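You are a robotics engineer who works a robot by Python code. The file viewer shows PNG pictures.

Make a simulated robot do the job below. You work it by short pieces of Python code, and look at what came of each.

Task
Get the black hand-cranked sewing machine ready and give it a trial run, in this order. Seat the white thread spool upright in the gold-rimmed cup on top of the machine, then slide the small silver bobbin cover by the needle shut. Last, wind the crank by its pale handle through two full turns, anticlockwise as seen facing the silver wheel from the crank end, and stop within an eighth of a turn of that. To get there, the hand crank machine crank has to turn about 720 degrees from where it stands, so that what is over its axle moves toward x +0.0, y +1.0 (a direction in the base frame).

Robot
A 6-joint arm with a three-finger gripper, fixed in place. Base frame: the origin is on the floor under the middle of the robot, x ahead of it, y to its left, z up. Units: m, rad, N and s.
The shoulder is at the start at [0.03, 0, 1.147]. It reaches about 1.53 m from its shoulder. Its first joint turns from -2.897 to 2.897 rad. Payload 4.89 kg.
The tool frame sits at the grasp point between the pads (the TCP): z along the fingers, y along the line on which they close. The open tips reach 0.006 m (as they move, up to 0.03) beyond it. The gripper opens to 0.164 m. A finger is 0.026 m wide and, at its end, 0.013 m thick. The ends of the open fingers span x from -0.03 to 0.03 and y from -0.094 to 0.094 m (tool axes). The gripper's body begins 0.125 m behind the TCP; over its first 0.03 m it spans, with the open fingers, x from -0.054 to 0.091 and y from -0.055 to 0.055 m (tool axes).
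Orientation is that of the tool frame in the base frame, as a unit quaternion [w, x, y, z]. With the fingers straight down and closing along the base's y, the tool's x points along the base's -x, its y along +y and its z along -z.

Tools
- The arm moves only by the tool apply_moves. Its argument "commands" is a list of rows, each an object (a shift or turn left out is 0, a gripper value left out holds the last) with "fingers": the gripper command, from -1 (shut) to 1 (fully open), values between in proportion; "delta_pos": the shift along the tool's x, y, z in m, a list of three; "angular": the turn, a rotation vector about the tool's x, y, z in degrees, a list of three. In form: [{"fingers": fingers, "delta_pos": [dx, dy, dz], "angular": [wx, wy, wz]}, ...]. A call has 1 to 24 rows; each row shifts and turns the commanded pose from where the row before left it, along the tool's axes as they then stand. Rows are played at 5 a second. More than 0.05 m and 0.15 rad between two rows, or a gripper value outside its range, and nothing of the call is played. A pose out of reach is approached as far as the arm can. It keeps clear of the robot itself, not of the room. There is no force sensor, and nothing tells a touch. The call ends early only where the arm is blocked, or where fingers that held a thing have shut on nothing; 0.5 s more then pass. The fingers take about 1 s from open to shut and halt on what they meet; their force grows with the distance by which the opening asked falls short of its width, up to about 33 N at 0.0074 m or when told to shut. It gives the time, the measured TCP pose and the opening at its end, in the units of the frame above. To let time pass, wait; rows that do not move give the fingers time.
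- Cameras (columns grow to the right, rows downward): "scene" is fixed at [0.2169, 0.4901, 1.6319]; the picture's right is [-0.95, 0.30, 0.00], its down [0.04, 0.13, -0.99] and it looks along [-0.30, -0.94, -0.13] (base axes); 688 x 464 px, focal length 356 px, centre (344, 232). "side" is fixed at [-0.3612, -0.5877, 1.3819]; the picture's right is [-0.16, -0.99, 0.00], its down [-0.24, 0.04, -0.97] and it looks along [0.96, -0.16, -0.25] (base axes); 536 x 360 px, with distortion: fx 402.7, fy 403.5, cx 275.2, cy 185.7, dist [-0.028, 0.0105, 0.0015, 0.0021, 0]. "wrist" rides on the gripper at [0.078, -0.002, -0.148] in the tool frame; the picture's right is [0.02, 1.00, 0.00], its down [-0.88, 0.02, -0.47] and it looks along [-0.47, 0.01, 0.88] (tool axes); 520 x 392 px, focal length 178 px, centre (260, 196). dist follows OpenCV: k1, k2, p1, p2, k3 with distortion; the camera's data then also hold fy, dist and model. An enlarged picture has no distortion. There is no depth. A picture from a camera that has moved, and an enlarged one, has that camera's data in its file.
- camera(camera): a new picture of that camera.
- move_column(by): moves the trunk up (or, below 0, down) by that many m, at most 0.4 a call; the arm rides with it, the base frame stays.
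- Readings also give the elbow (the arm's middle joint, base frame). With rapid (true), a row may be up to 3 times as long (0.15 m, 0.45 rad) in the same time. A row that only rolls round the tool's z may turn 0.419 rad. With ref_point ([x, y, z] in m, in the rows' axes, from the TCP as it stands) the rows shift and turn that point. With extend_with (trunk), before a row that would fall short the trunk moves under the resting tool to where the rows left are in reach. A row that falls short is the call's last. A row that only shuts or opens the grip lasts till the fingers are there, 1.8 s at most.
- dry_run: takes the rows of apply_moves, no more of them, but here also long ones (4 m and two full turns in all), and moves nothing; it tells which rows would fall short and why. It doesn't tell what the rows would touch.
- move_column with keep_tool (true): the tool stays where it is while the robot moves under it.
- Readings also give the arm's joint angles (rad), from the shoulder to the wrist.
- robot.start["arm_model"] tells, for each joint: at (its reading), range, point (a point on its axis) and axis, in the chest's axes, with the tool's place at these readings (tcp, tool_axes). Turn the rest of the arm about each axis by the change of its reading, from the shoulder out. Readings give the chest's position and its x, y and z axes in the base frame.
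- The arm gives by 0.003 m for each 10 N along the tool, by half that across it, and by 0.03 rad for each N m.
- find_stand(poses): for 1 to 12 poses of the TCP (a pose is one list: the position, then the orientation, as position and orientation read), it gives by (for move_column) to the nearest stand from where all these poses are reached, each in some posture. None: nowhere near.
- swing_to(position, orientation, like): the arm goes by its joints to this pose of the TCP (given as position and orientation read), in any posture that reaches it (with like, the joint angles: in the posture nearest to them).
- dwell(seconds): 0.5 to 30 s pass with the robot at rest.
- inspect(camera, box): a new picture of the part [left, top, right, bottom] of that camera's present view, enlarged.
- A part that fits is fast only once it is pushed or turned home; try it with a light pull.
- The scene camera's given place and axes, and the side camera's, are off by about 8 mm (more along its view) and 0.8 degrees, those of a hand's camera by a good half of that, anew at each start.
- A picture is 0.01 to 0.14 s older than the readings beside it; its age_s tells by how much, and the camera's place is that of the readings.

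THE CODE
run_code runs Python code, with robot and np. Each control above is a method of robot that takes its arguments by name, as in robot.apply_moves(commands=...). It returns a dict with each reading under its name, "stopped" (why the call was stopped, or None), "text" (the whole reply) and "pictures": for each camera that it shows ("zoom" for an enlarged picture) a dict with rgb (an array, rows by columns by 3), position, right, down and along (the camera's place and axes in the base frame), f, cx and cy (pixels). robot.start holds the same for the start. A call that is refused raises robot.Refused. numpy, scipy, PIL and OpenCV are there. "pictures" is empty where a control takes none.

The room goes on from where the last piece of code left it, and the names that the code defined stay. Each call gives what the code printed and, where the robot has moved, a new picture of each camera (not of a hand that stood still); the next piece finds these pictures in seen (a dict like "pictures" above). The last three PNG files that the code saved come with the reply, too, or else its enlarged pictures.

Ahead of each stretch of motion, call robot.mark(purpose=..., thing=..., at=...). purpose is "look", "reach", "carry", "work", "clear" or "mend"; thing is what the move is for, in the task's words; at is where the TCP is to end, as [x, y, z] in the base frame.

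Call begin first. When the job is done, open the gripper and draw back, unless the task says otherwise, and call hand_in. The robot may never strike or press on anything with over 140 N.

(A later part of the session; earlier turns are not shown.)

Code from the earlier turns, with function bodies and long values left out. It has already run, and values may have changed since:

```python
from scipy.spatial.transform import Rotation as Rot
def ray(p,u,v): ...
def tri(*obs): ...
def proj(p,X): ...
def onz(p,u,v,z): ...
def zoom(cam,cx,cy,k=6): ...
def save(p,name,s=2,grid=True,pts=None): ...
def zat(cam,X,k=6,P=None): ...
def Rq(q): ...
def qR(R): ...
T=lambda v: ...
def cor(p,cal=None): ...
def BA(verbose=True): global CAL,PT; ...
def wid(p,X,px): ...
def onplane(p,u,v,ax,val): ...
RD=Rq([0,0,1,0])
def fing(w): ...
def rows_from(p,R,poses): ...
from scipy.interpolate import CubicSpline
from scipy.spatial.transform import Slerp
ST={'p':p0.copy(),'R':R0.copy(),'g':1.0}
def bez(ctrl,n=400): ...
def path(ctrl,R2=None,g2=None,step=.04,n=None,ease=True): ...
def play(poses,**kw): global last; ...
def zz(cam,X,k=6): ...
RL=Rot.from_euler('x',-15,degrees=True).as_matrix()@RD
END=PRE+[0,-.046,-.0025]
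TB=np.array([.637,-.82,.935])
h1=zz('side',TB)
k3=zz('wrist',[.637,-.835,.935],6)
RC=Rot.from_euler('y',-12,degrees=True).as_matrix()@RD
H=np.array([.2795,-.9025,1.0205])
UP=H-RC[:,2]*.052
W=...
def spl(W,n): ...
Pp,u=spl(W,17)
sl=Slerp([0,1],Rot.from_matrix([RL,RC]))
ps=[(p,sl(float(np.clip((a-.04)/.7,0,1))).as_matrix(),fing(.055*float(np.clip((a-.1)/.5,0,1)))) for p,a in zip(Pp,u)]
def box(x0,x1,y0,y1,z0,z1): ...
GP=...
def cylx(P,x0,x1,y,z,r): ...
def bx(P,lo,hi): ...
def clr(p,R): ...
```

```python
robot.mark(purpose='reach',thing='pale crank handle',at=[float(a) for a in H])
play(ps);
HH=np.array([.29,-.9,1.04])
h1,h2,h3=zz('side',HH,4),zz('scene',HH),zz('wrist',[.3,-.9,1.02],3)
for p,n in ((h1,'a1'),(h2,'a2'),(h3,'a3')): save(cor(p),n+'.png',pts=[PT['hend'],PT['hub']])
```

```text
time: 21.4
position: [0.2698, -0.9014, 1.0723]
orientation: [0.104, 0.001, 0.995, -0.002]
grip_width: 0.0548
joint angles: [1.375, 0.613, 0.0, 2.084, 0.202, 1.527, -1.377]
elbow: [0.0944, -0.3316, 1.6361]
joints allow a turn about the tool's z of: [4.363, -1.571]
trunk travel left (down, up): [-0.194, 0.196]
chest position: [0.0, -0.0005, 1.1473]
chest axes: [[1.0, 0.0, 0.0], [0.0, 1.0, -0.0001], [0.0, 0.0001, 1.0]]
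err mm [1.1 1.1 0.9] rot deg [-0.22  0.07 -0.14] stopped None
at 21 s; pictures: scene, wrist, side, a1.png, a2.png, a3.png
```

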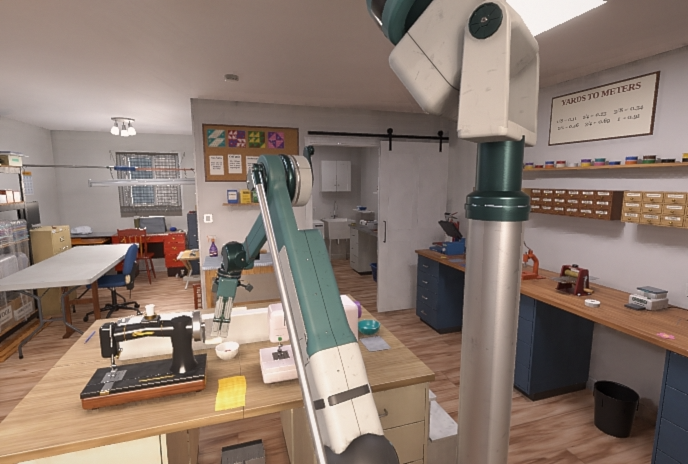

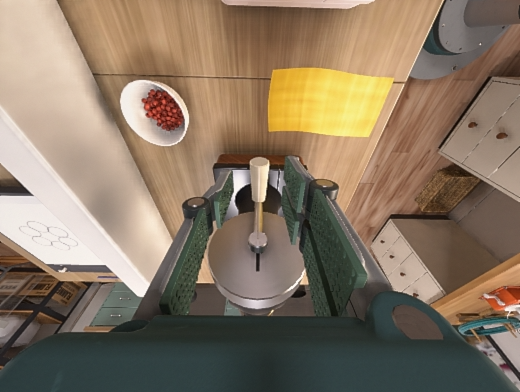

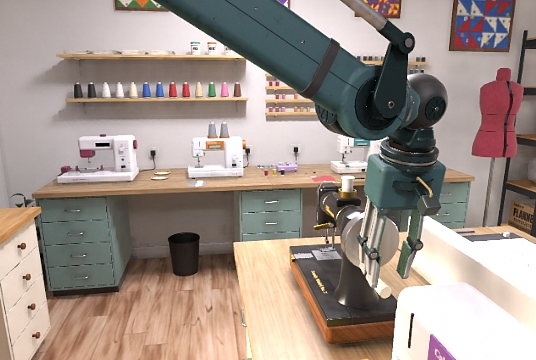

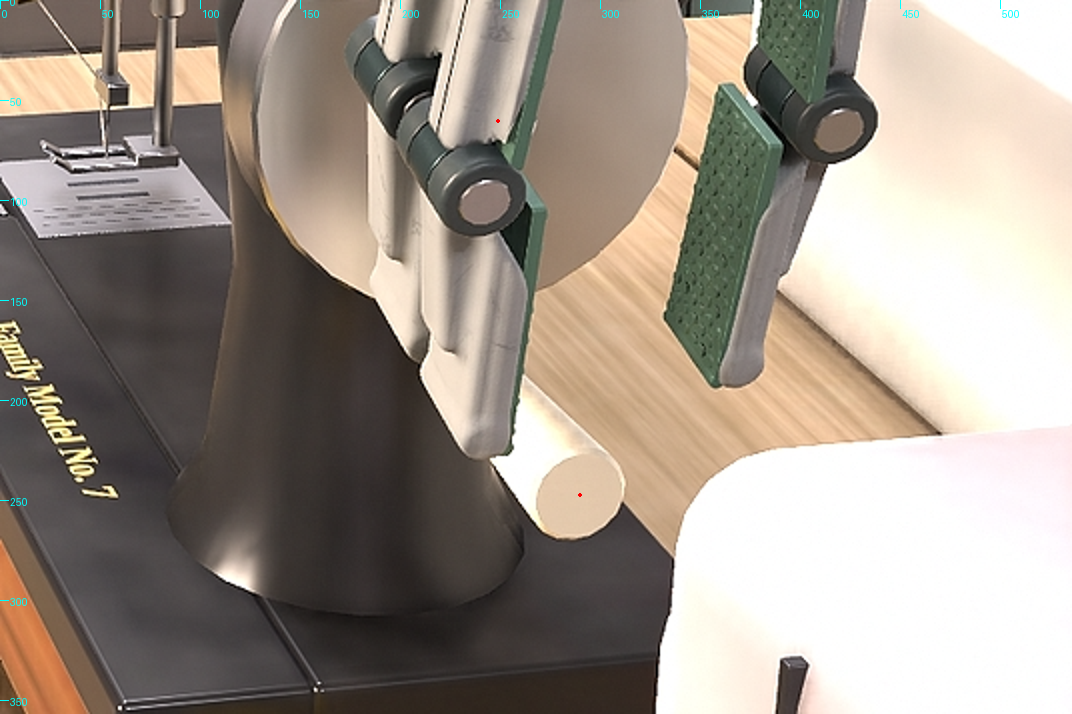

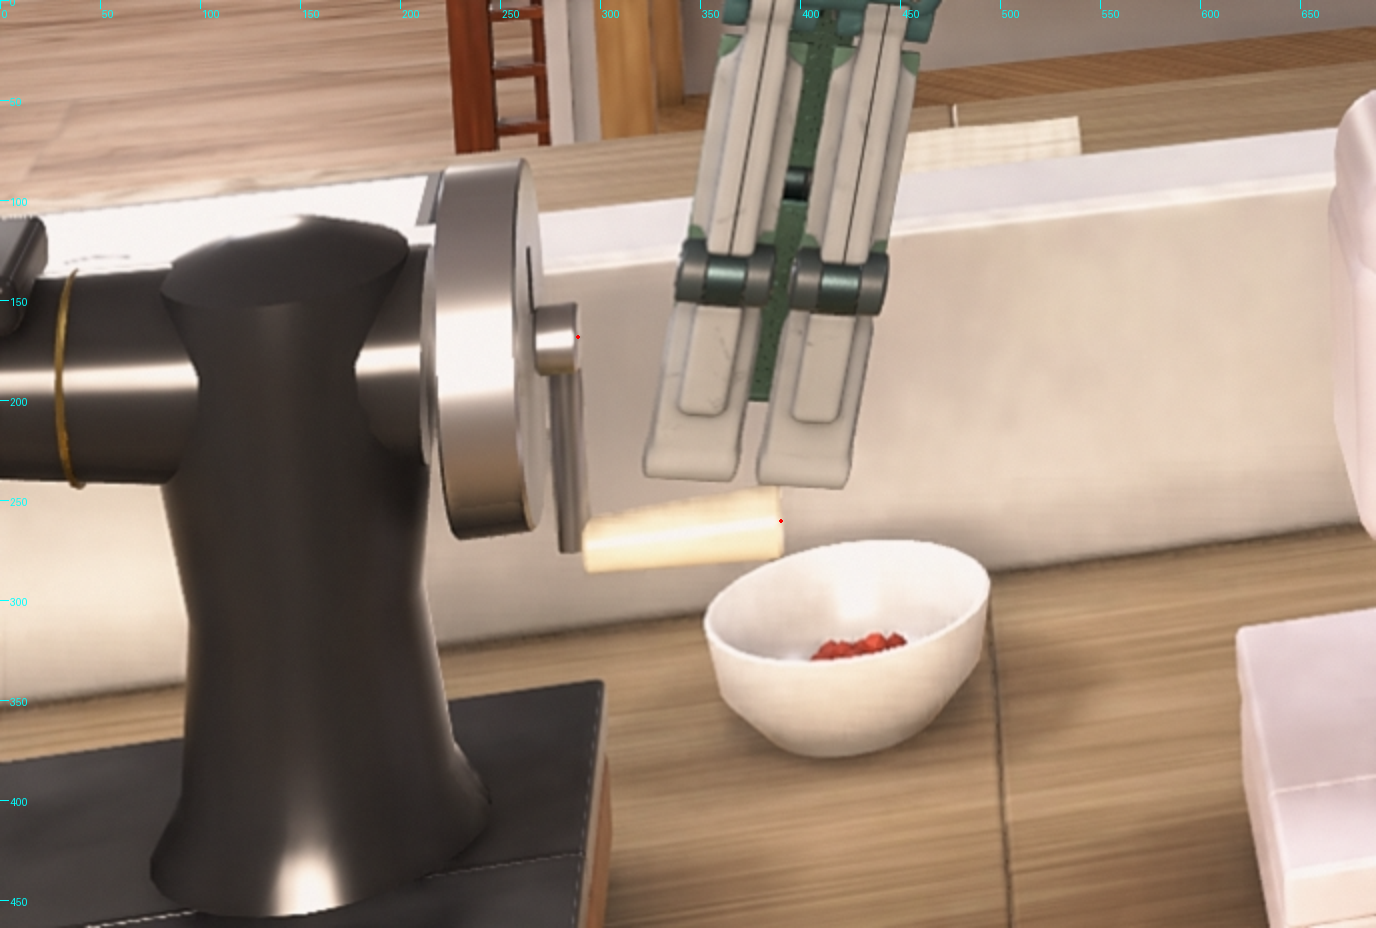

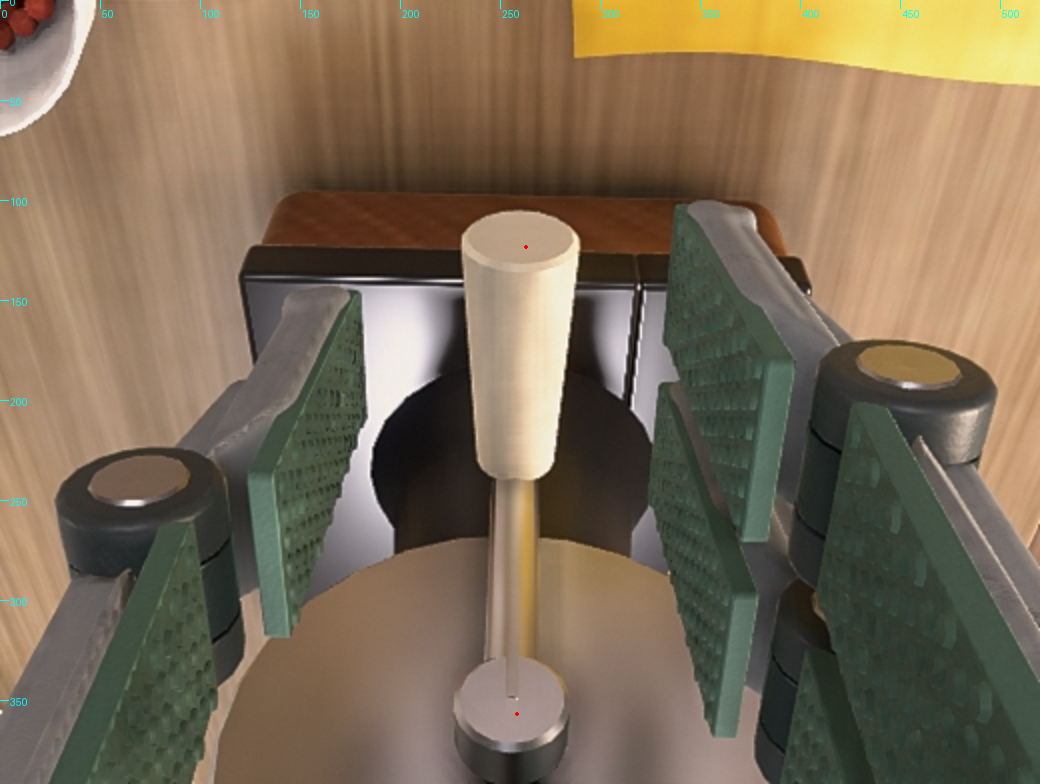

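```python
H=np.array([.280,-.9018,1.0215])
ps=path([H],n=3);ps.append((H,RC,-1))
play(ps);
def look(th=0):
    X=np.array([.285,-.9-.07*np.sin(np.radians(th)),1.0885-.07*np.cos(np.radians(th))])
    M=(X+[.3,-.9,1.0885])/2
    o=zz('side',M,4),zz('scene',M),zz('wrist',X+[.015,0,0],3)
    for p,n in zip(o,('a1','a2','a3')): save(cor(p),n+'.png',pts=[[.2642,X[1],X[2]]])
    return o
L0=look(0)
```

```text
time: 23.7
position: [0.2809, -0.9009, 1.0206]
orientation: [0.104, 0.001, 0.995, -0.002]
grip_width: 0.0229
joint angles: [1.363, 0.66, 0.0, 2.159, 0.202, 1.525, -1.365]
elbow: [0.1056, -0.3576, 1.6152]
joints allow a turn about the tool's z of: [4.363, -1.571]
trunk travel left (down, up): [-0.194, 0.196]
chest position: [0.0, -0.0006, 1.1473]
chest axes: [[1.0, 0.0, 0.0], [0.0, 1.0, 0.0], [0.0, 0.0, 1.0]]
err mm [ 0.9  0.9 -0.9] rot deg [-0.22  0.07 -0.14] stopped None
at 24 s; pictures: scene, wrist, side, a1.png, a2.png, a3.png
```

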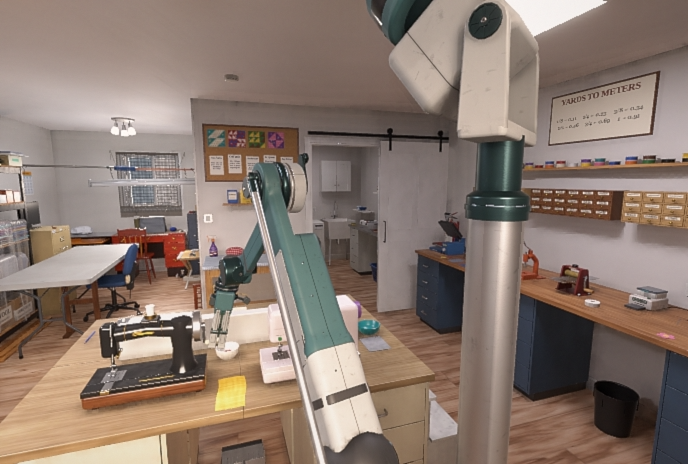

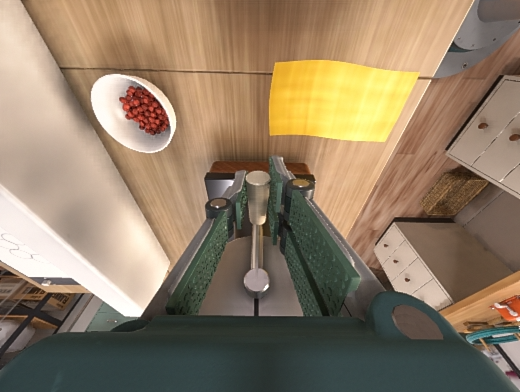

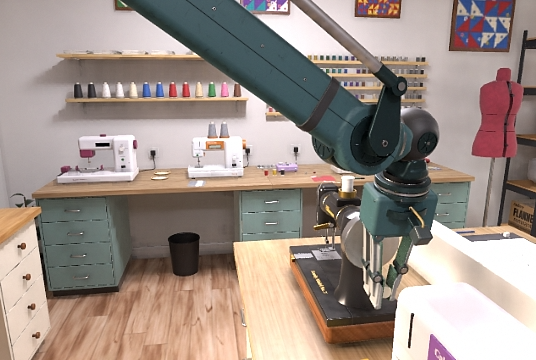

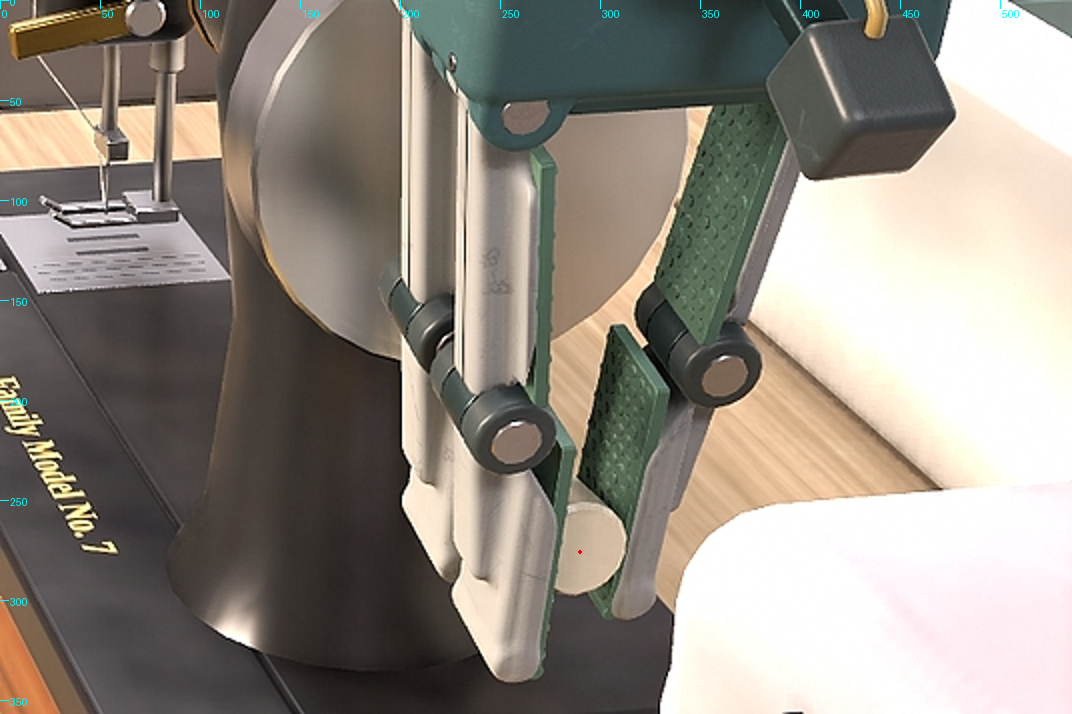

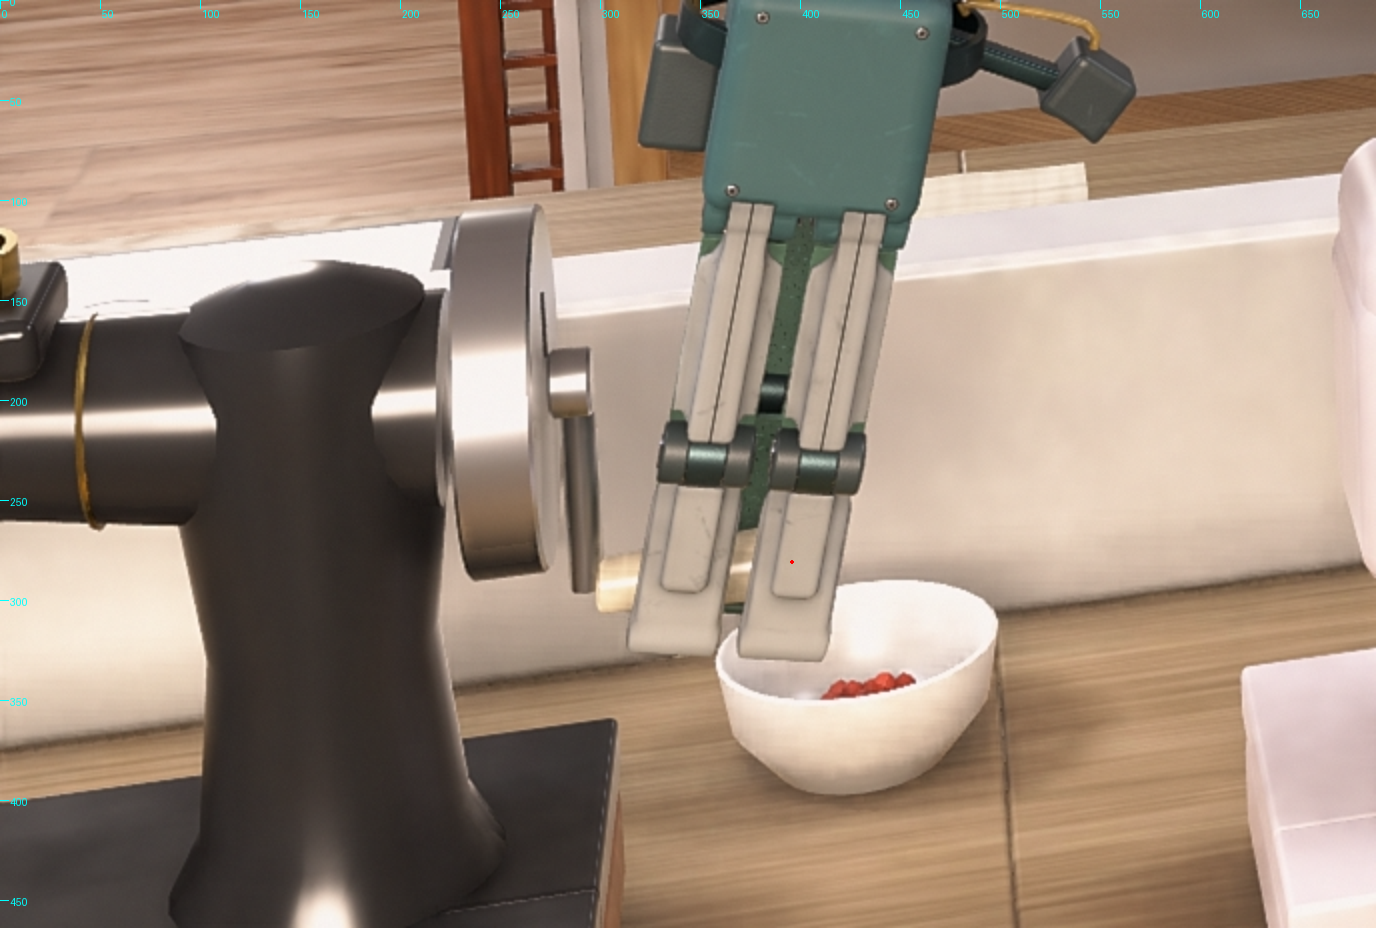

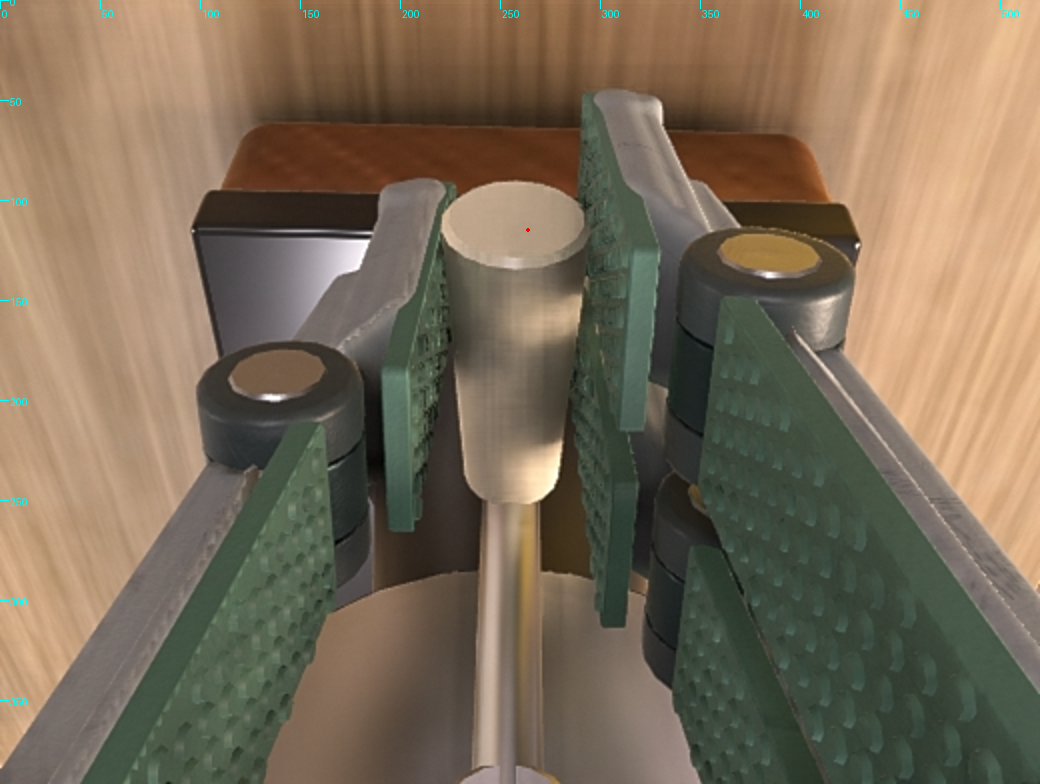

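```python
RAD=.070
def cp(th): t=np.radians(th);return H+[0,-RAD*np.sin(t),RAD*(1-np.cos(t))]
print(robot.dry_run(commands=rows_from(ST['p'],ST['R'],[(cp(t),RC,None) for t in range(15,361,15)]))['text'])
robot.mark(purpose='work',thing='crank, by its pale handle',at=[float(a) for a in H])
play([(cp(t),RC,None) for t in (8,20,34,48,62,76,90)]);
L1=look(90)
for L in (L0,L1):print(L[2]['cx'],L[2]['cy'],L[2]['f'])
```

```text
every row is in reach
time: 25.6
position: [0.2817, -0.9692, 1.0896]
orientation: [0.108, 0.002, 0.994, -0.006]
grip_width: 0.0229
joint angles: [1.379, 0.702, 0.0, 1.986, 0.208, 1.517, -1.381]
elbow: [0.1035, -0.3751, 1.6021]
joints allow a turn about the tool's z of: [4.363, -1.571]
trunk travel left (down, up): [-0.194, 0.196]
chest position: [0.0002, -0.0009, 1.1473]
chest axes: [[1.0, 0.0, -0.0002], [0.0, 1.0, 0.0002], [0.0002, -0.0002, 1.0]]
err mm [ 1.7  2.6 -1.9] rot deg [-0.66 -0.4  -0.3 ] stopped None
263.0 166.1 533.1
264.5 158.6 533.8
at 26 s; pictures: scene, wrist, side, a1.png, a2.png, a3.png
```

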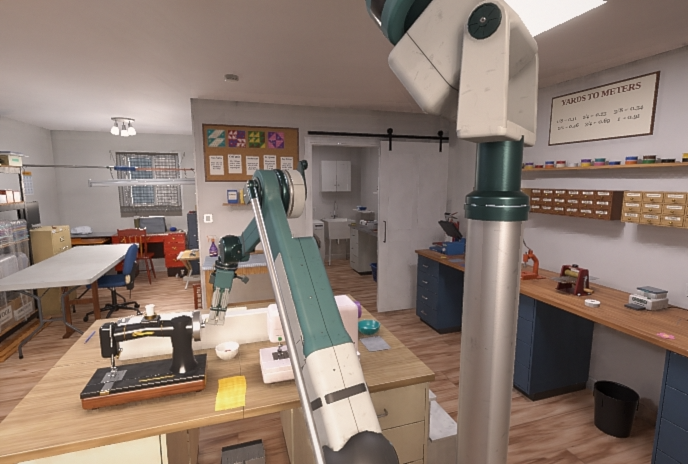

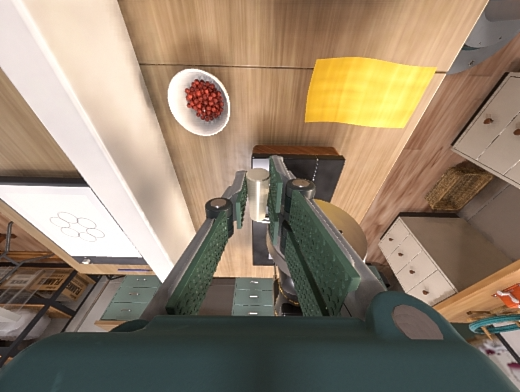

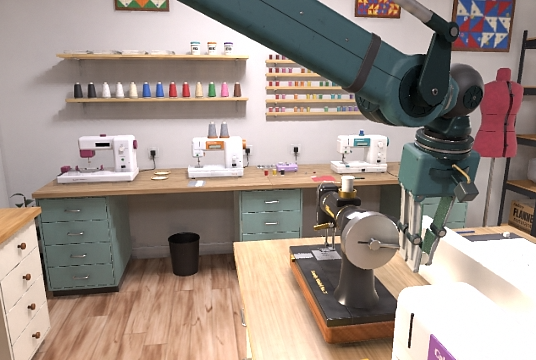

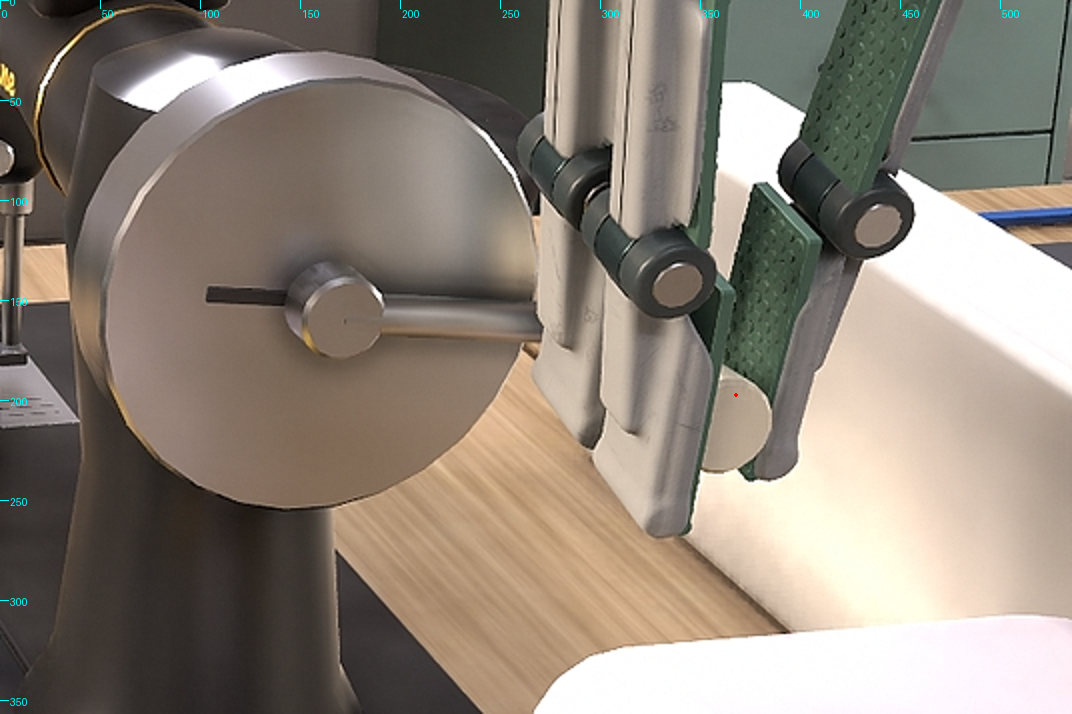

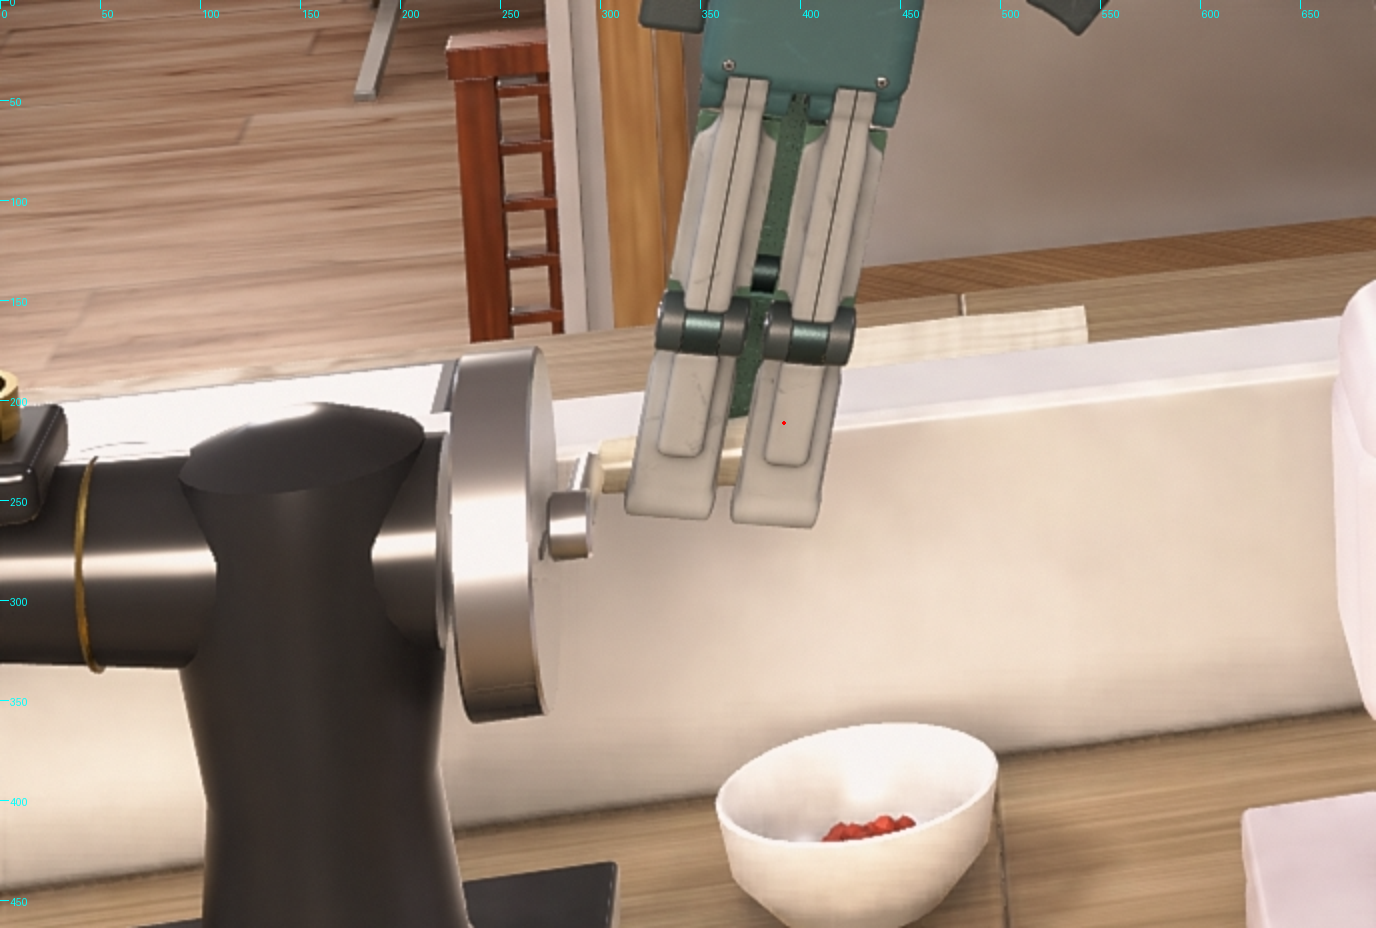

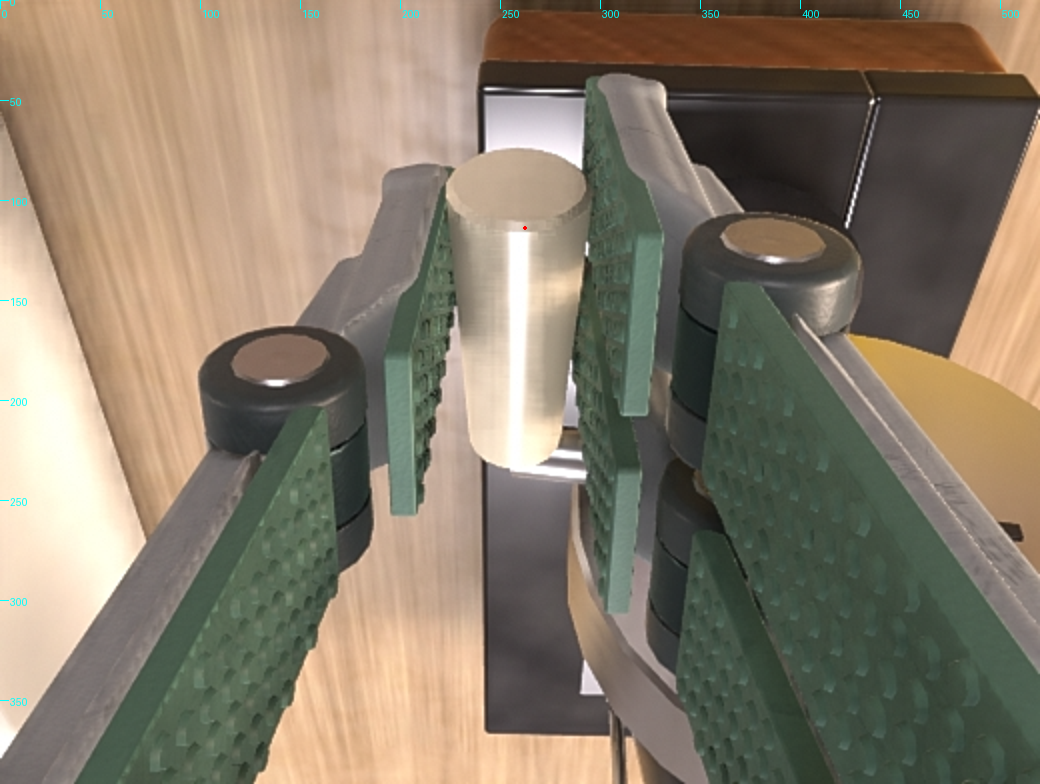

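```python
play([(cp(t),RC,None) for t in np.linspace(100,375,21)]);
L2=look(375)
```

```text
time: 30.1
position: [0.2811, -0.9179, 1.0237]
orientation: [0.105, 0.0, 0.995, -0.001]
grip_width: 0.022
joint angles: [1.368, 0.684, 0.0, 2.136, 0.206, 1.527, -1.37]
elbow: [0.1023, -0.3699, 1.6061]
joints allow a turn about the tool's z of: [4.363, -1.571]
trunk travel left (down, up): [-0.194, 0.196]
chest position: [0.0, -0.0004, 1.1474]
chest axes: [[1.0, 0.0, 0.0], [0.0, 1.0, -0.0002], [0.0, 0.0002, 1.0]]
err mm [ 1.1  2.  -0.2] rot deg [-0.11 -0.05 -0.01] stopped None
at 30 s; pictures: scene, wrist, side, a1.png, a2.png, a3.png
```

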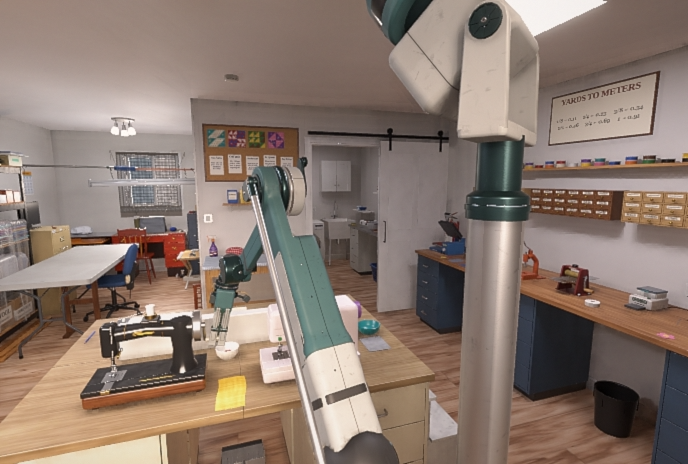

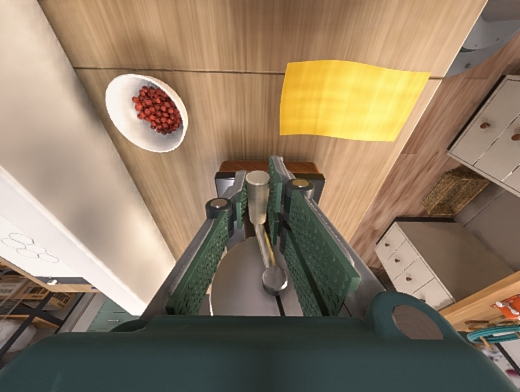

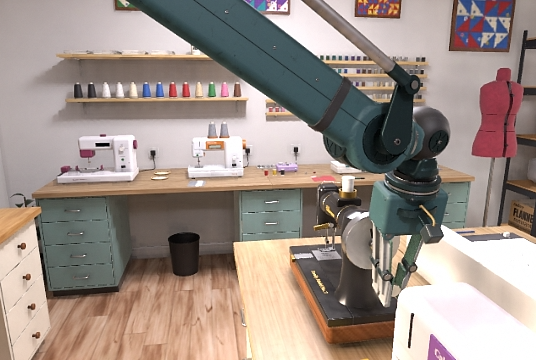

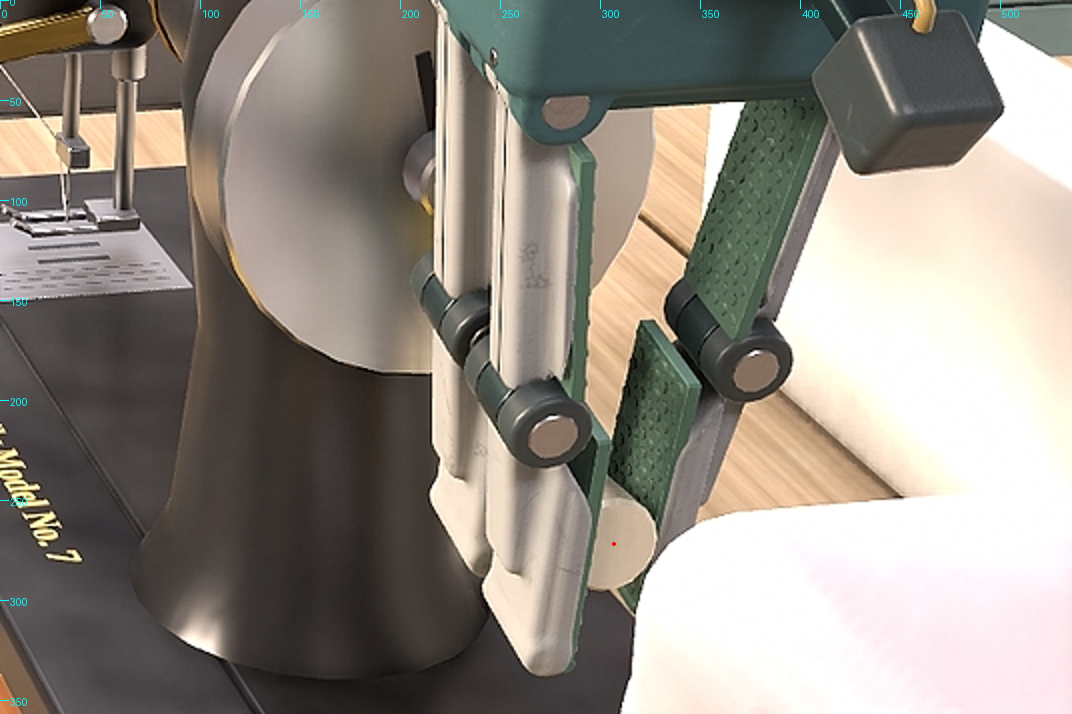

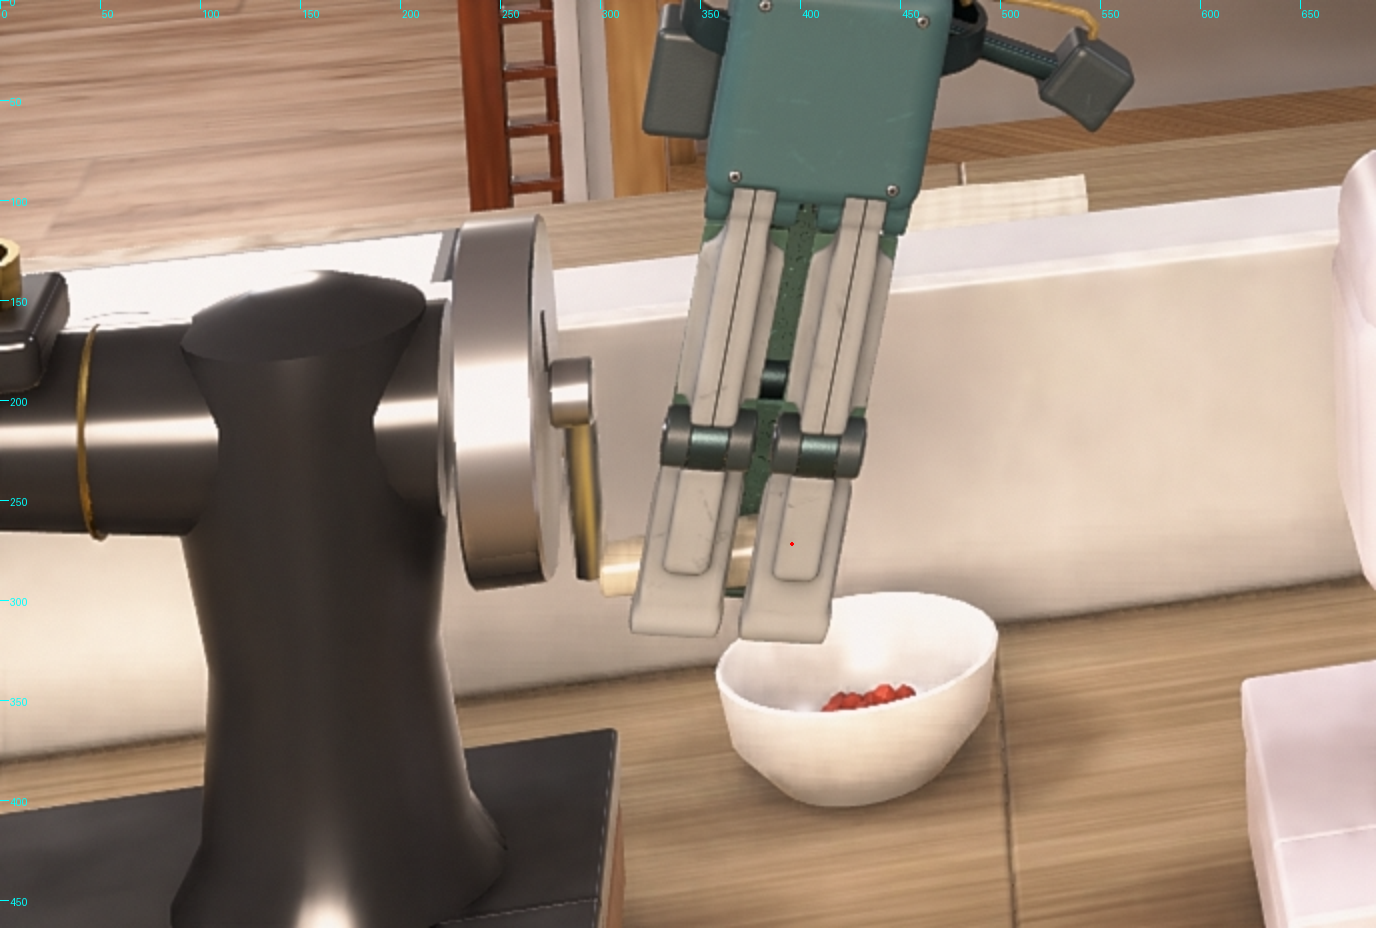

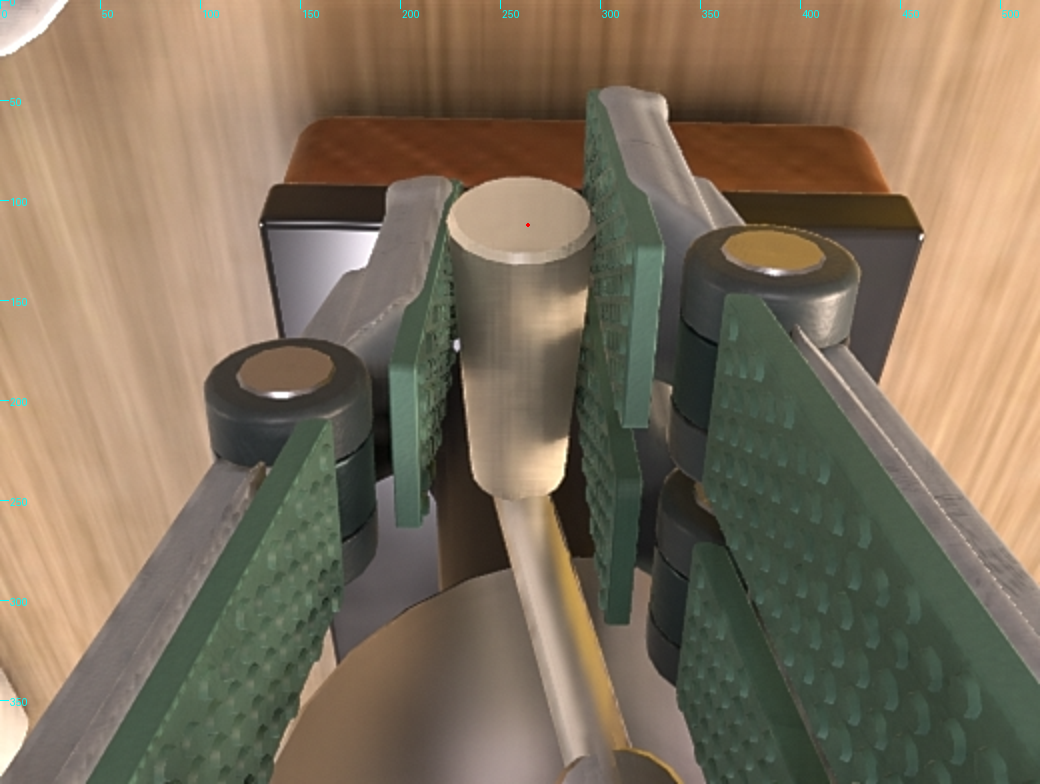

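```python
play([(cp(t),RC,None) for t in list(np.linspace(386,712,23))+[721]]);
L3=look(720)
```

```text
time: 35.3
position: [0.281, -0.9005, 1.0203]
orientation: [0.106, 0.002, 0.994, -0.005]
grip_width: 0.023
joint angles: [1.365, 0.66, 0.0, 2.162, 0.206, 1.518, -1.367]
elbow: [0.1054, -0.3543, 1.6176]
joints allow a turn about the tool's z of: [4.363, -1.571]
trunk travel left (down, up): [-0.194, 0.196]
chest position: [0.0, -0.0005, 1.1473]
chest axes: [[1.0, 0.0, 0.0], [0.0, 1.0, -0.0001], [0.0, 0.0001, 1.0]]
err mm [ 1.   2.5 -1.2] rot deg [-0.55 -0.17 -0.29] stopped None
at 35 s; pictures: scene, wrist, side, a1.png, a2.png, a3.png
```

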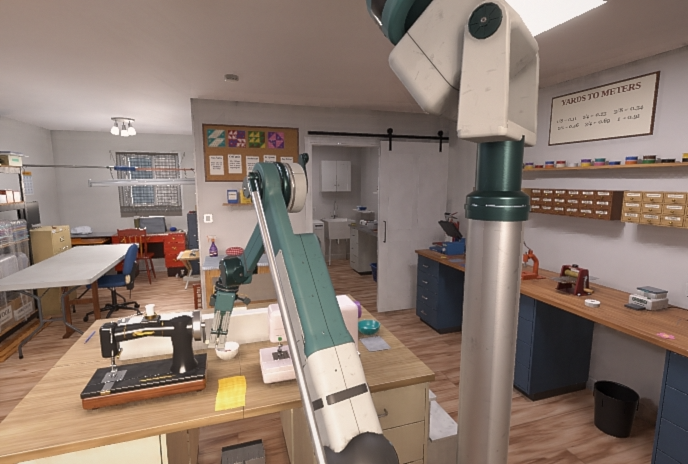

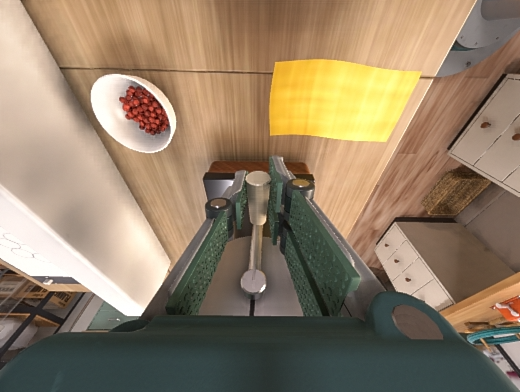

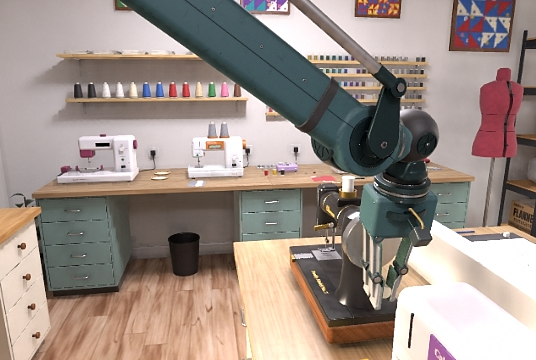

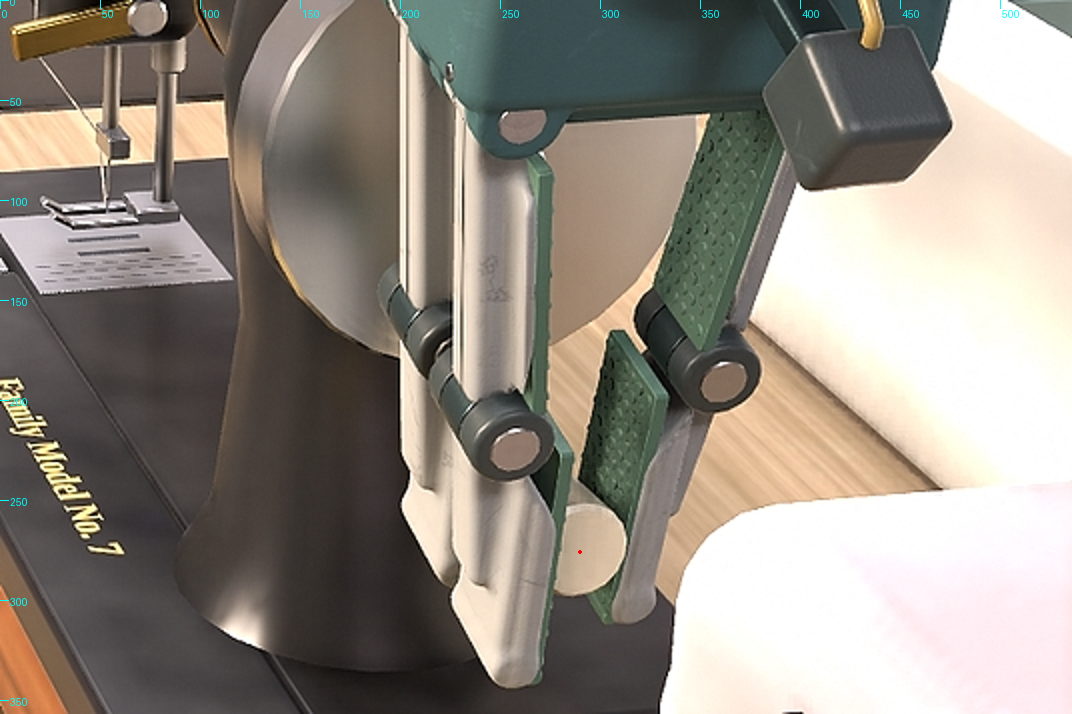

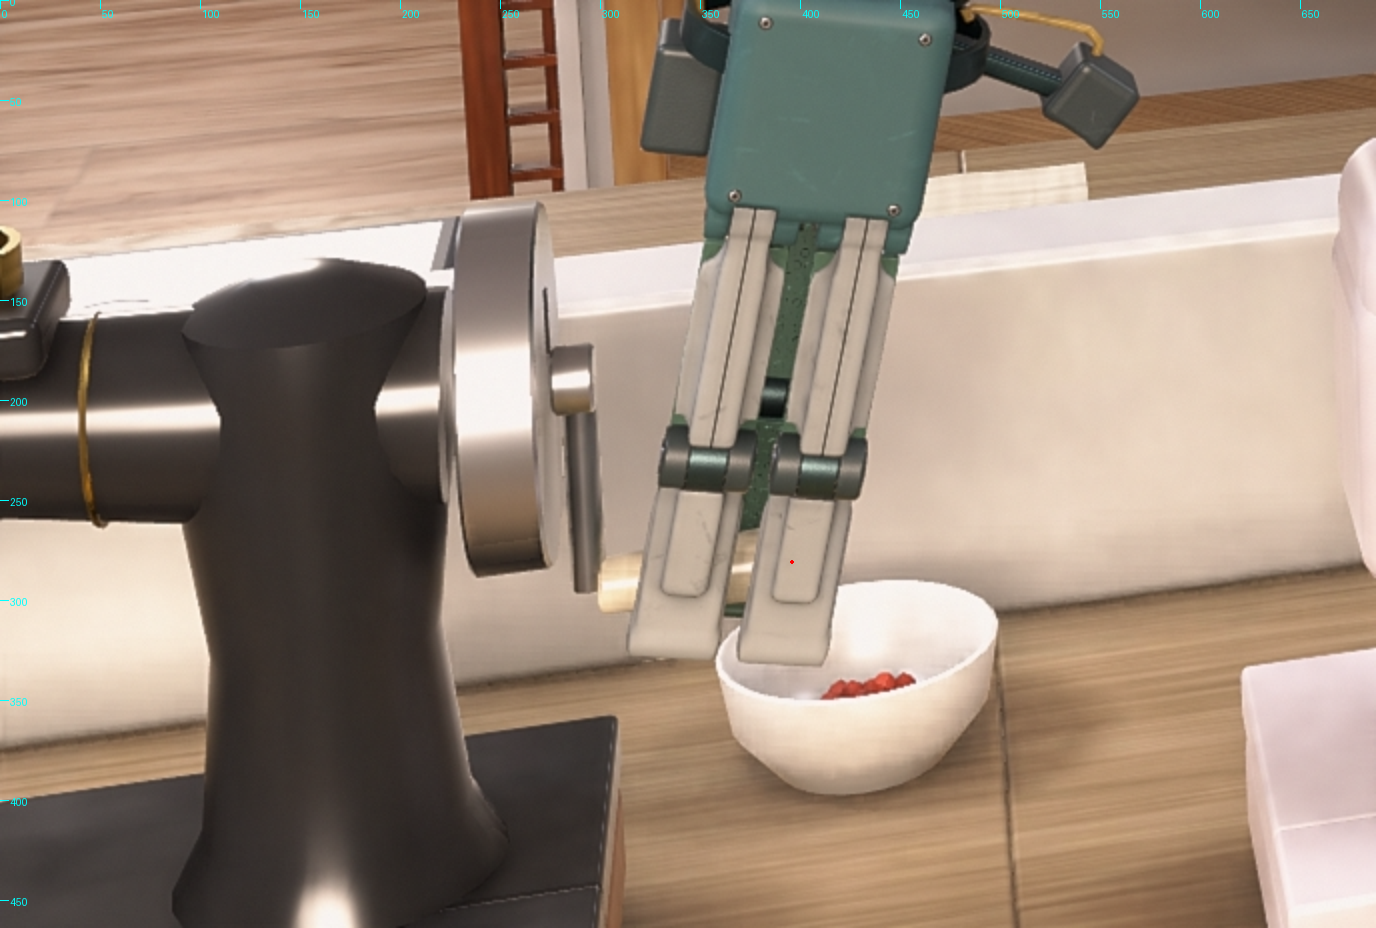

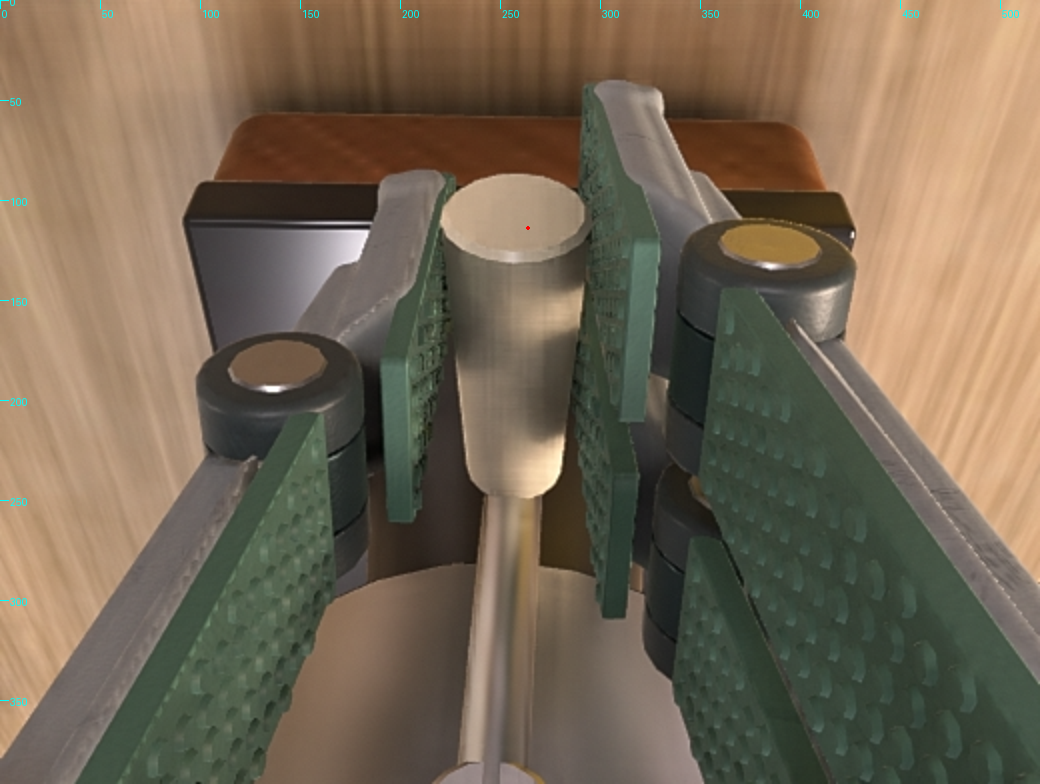

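```python
Pc=ST['p'].copy();OUT=np.array([.24,-.76,1.27])
robot.mark(purpose='clear',thing='pale crank handle',at=[float(a) for a in OUT])
ST['g']=fing(.06)
ps=[(Pc,RC,fing(.06))]+path([Pc-RC[:,2]*.18,OUT],g2=1.0,step=.04)
play(ps);
q1,q2,q3=zz('side',[.32,-.9,1.08],3),zz('scene',[.52,-.88,1.05],4),zz('side',[.637,-.82,.935])
save(cor(q1),'a1.png');save(cor(q2),'a2.png');save(cor(q3),'a3.png')
```

```text
time: 38.6
position: [0.2421, -0.7592, 1.2698]
orientation: [0.104, 0.0, 0.995, -0.002]
grip_width: 0.1638
joint angles: [1.375, 0.257, 0.0, 1.868, 0.202, 1.527, -1.379]
elbow: [0.0566, -0.1463, 1.7223]
joints allow a turn about the tool's z of: [4.363, -1.571]
trunk travel left (down, up): [-0.194, 0.196]
chest position: [0.0001, -0.0008, 1.1473]
chest axes: [[1.0, 0.0, -0.0001], [0.0, 1.0, 0.0002], [0.0001, -0.0002, 1.0]]
err mm [ 2.1  0.8 -0.2] rot deg [-0.23  0.07 -0.02] stopped None
at 39 s; pictures: scene, wrist, side, a1.png, a2.png, a3.png
```

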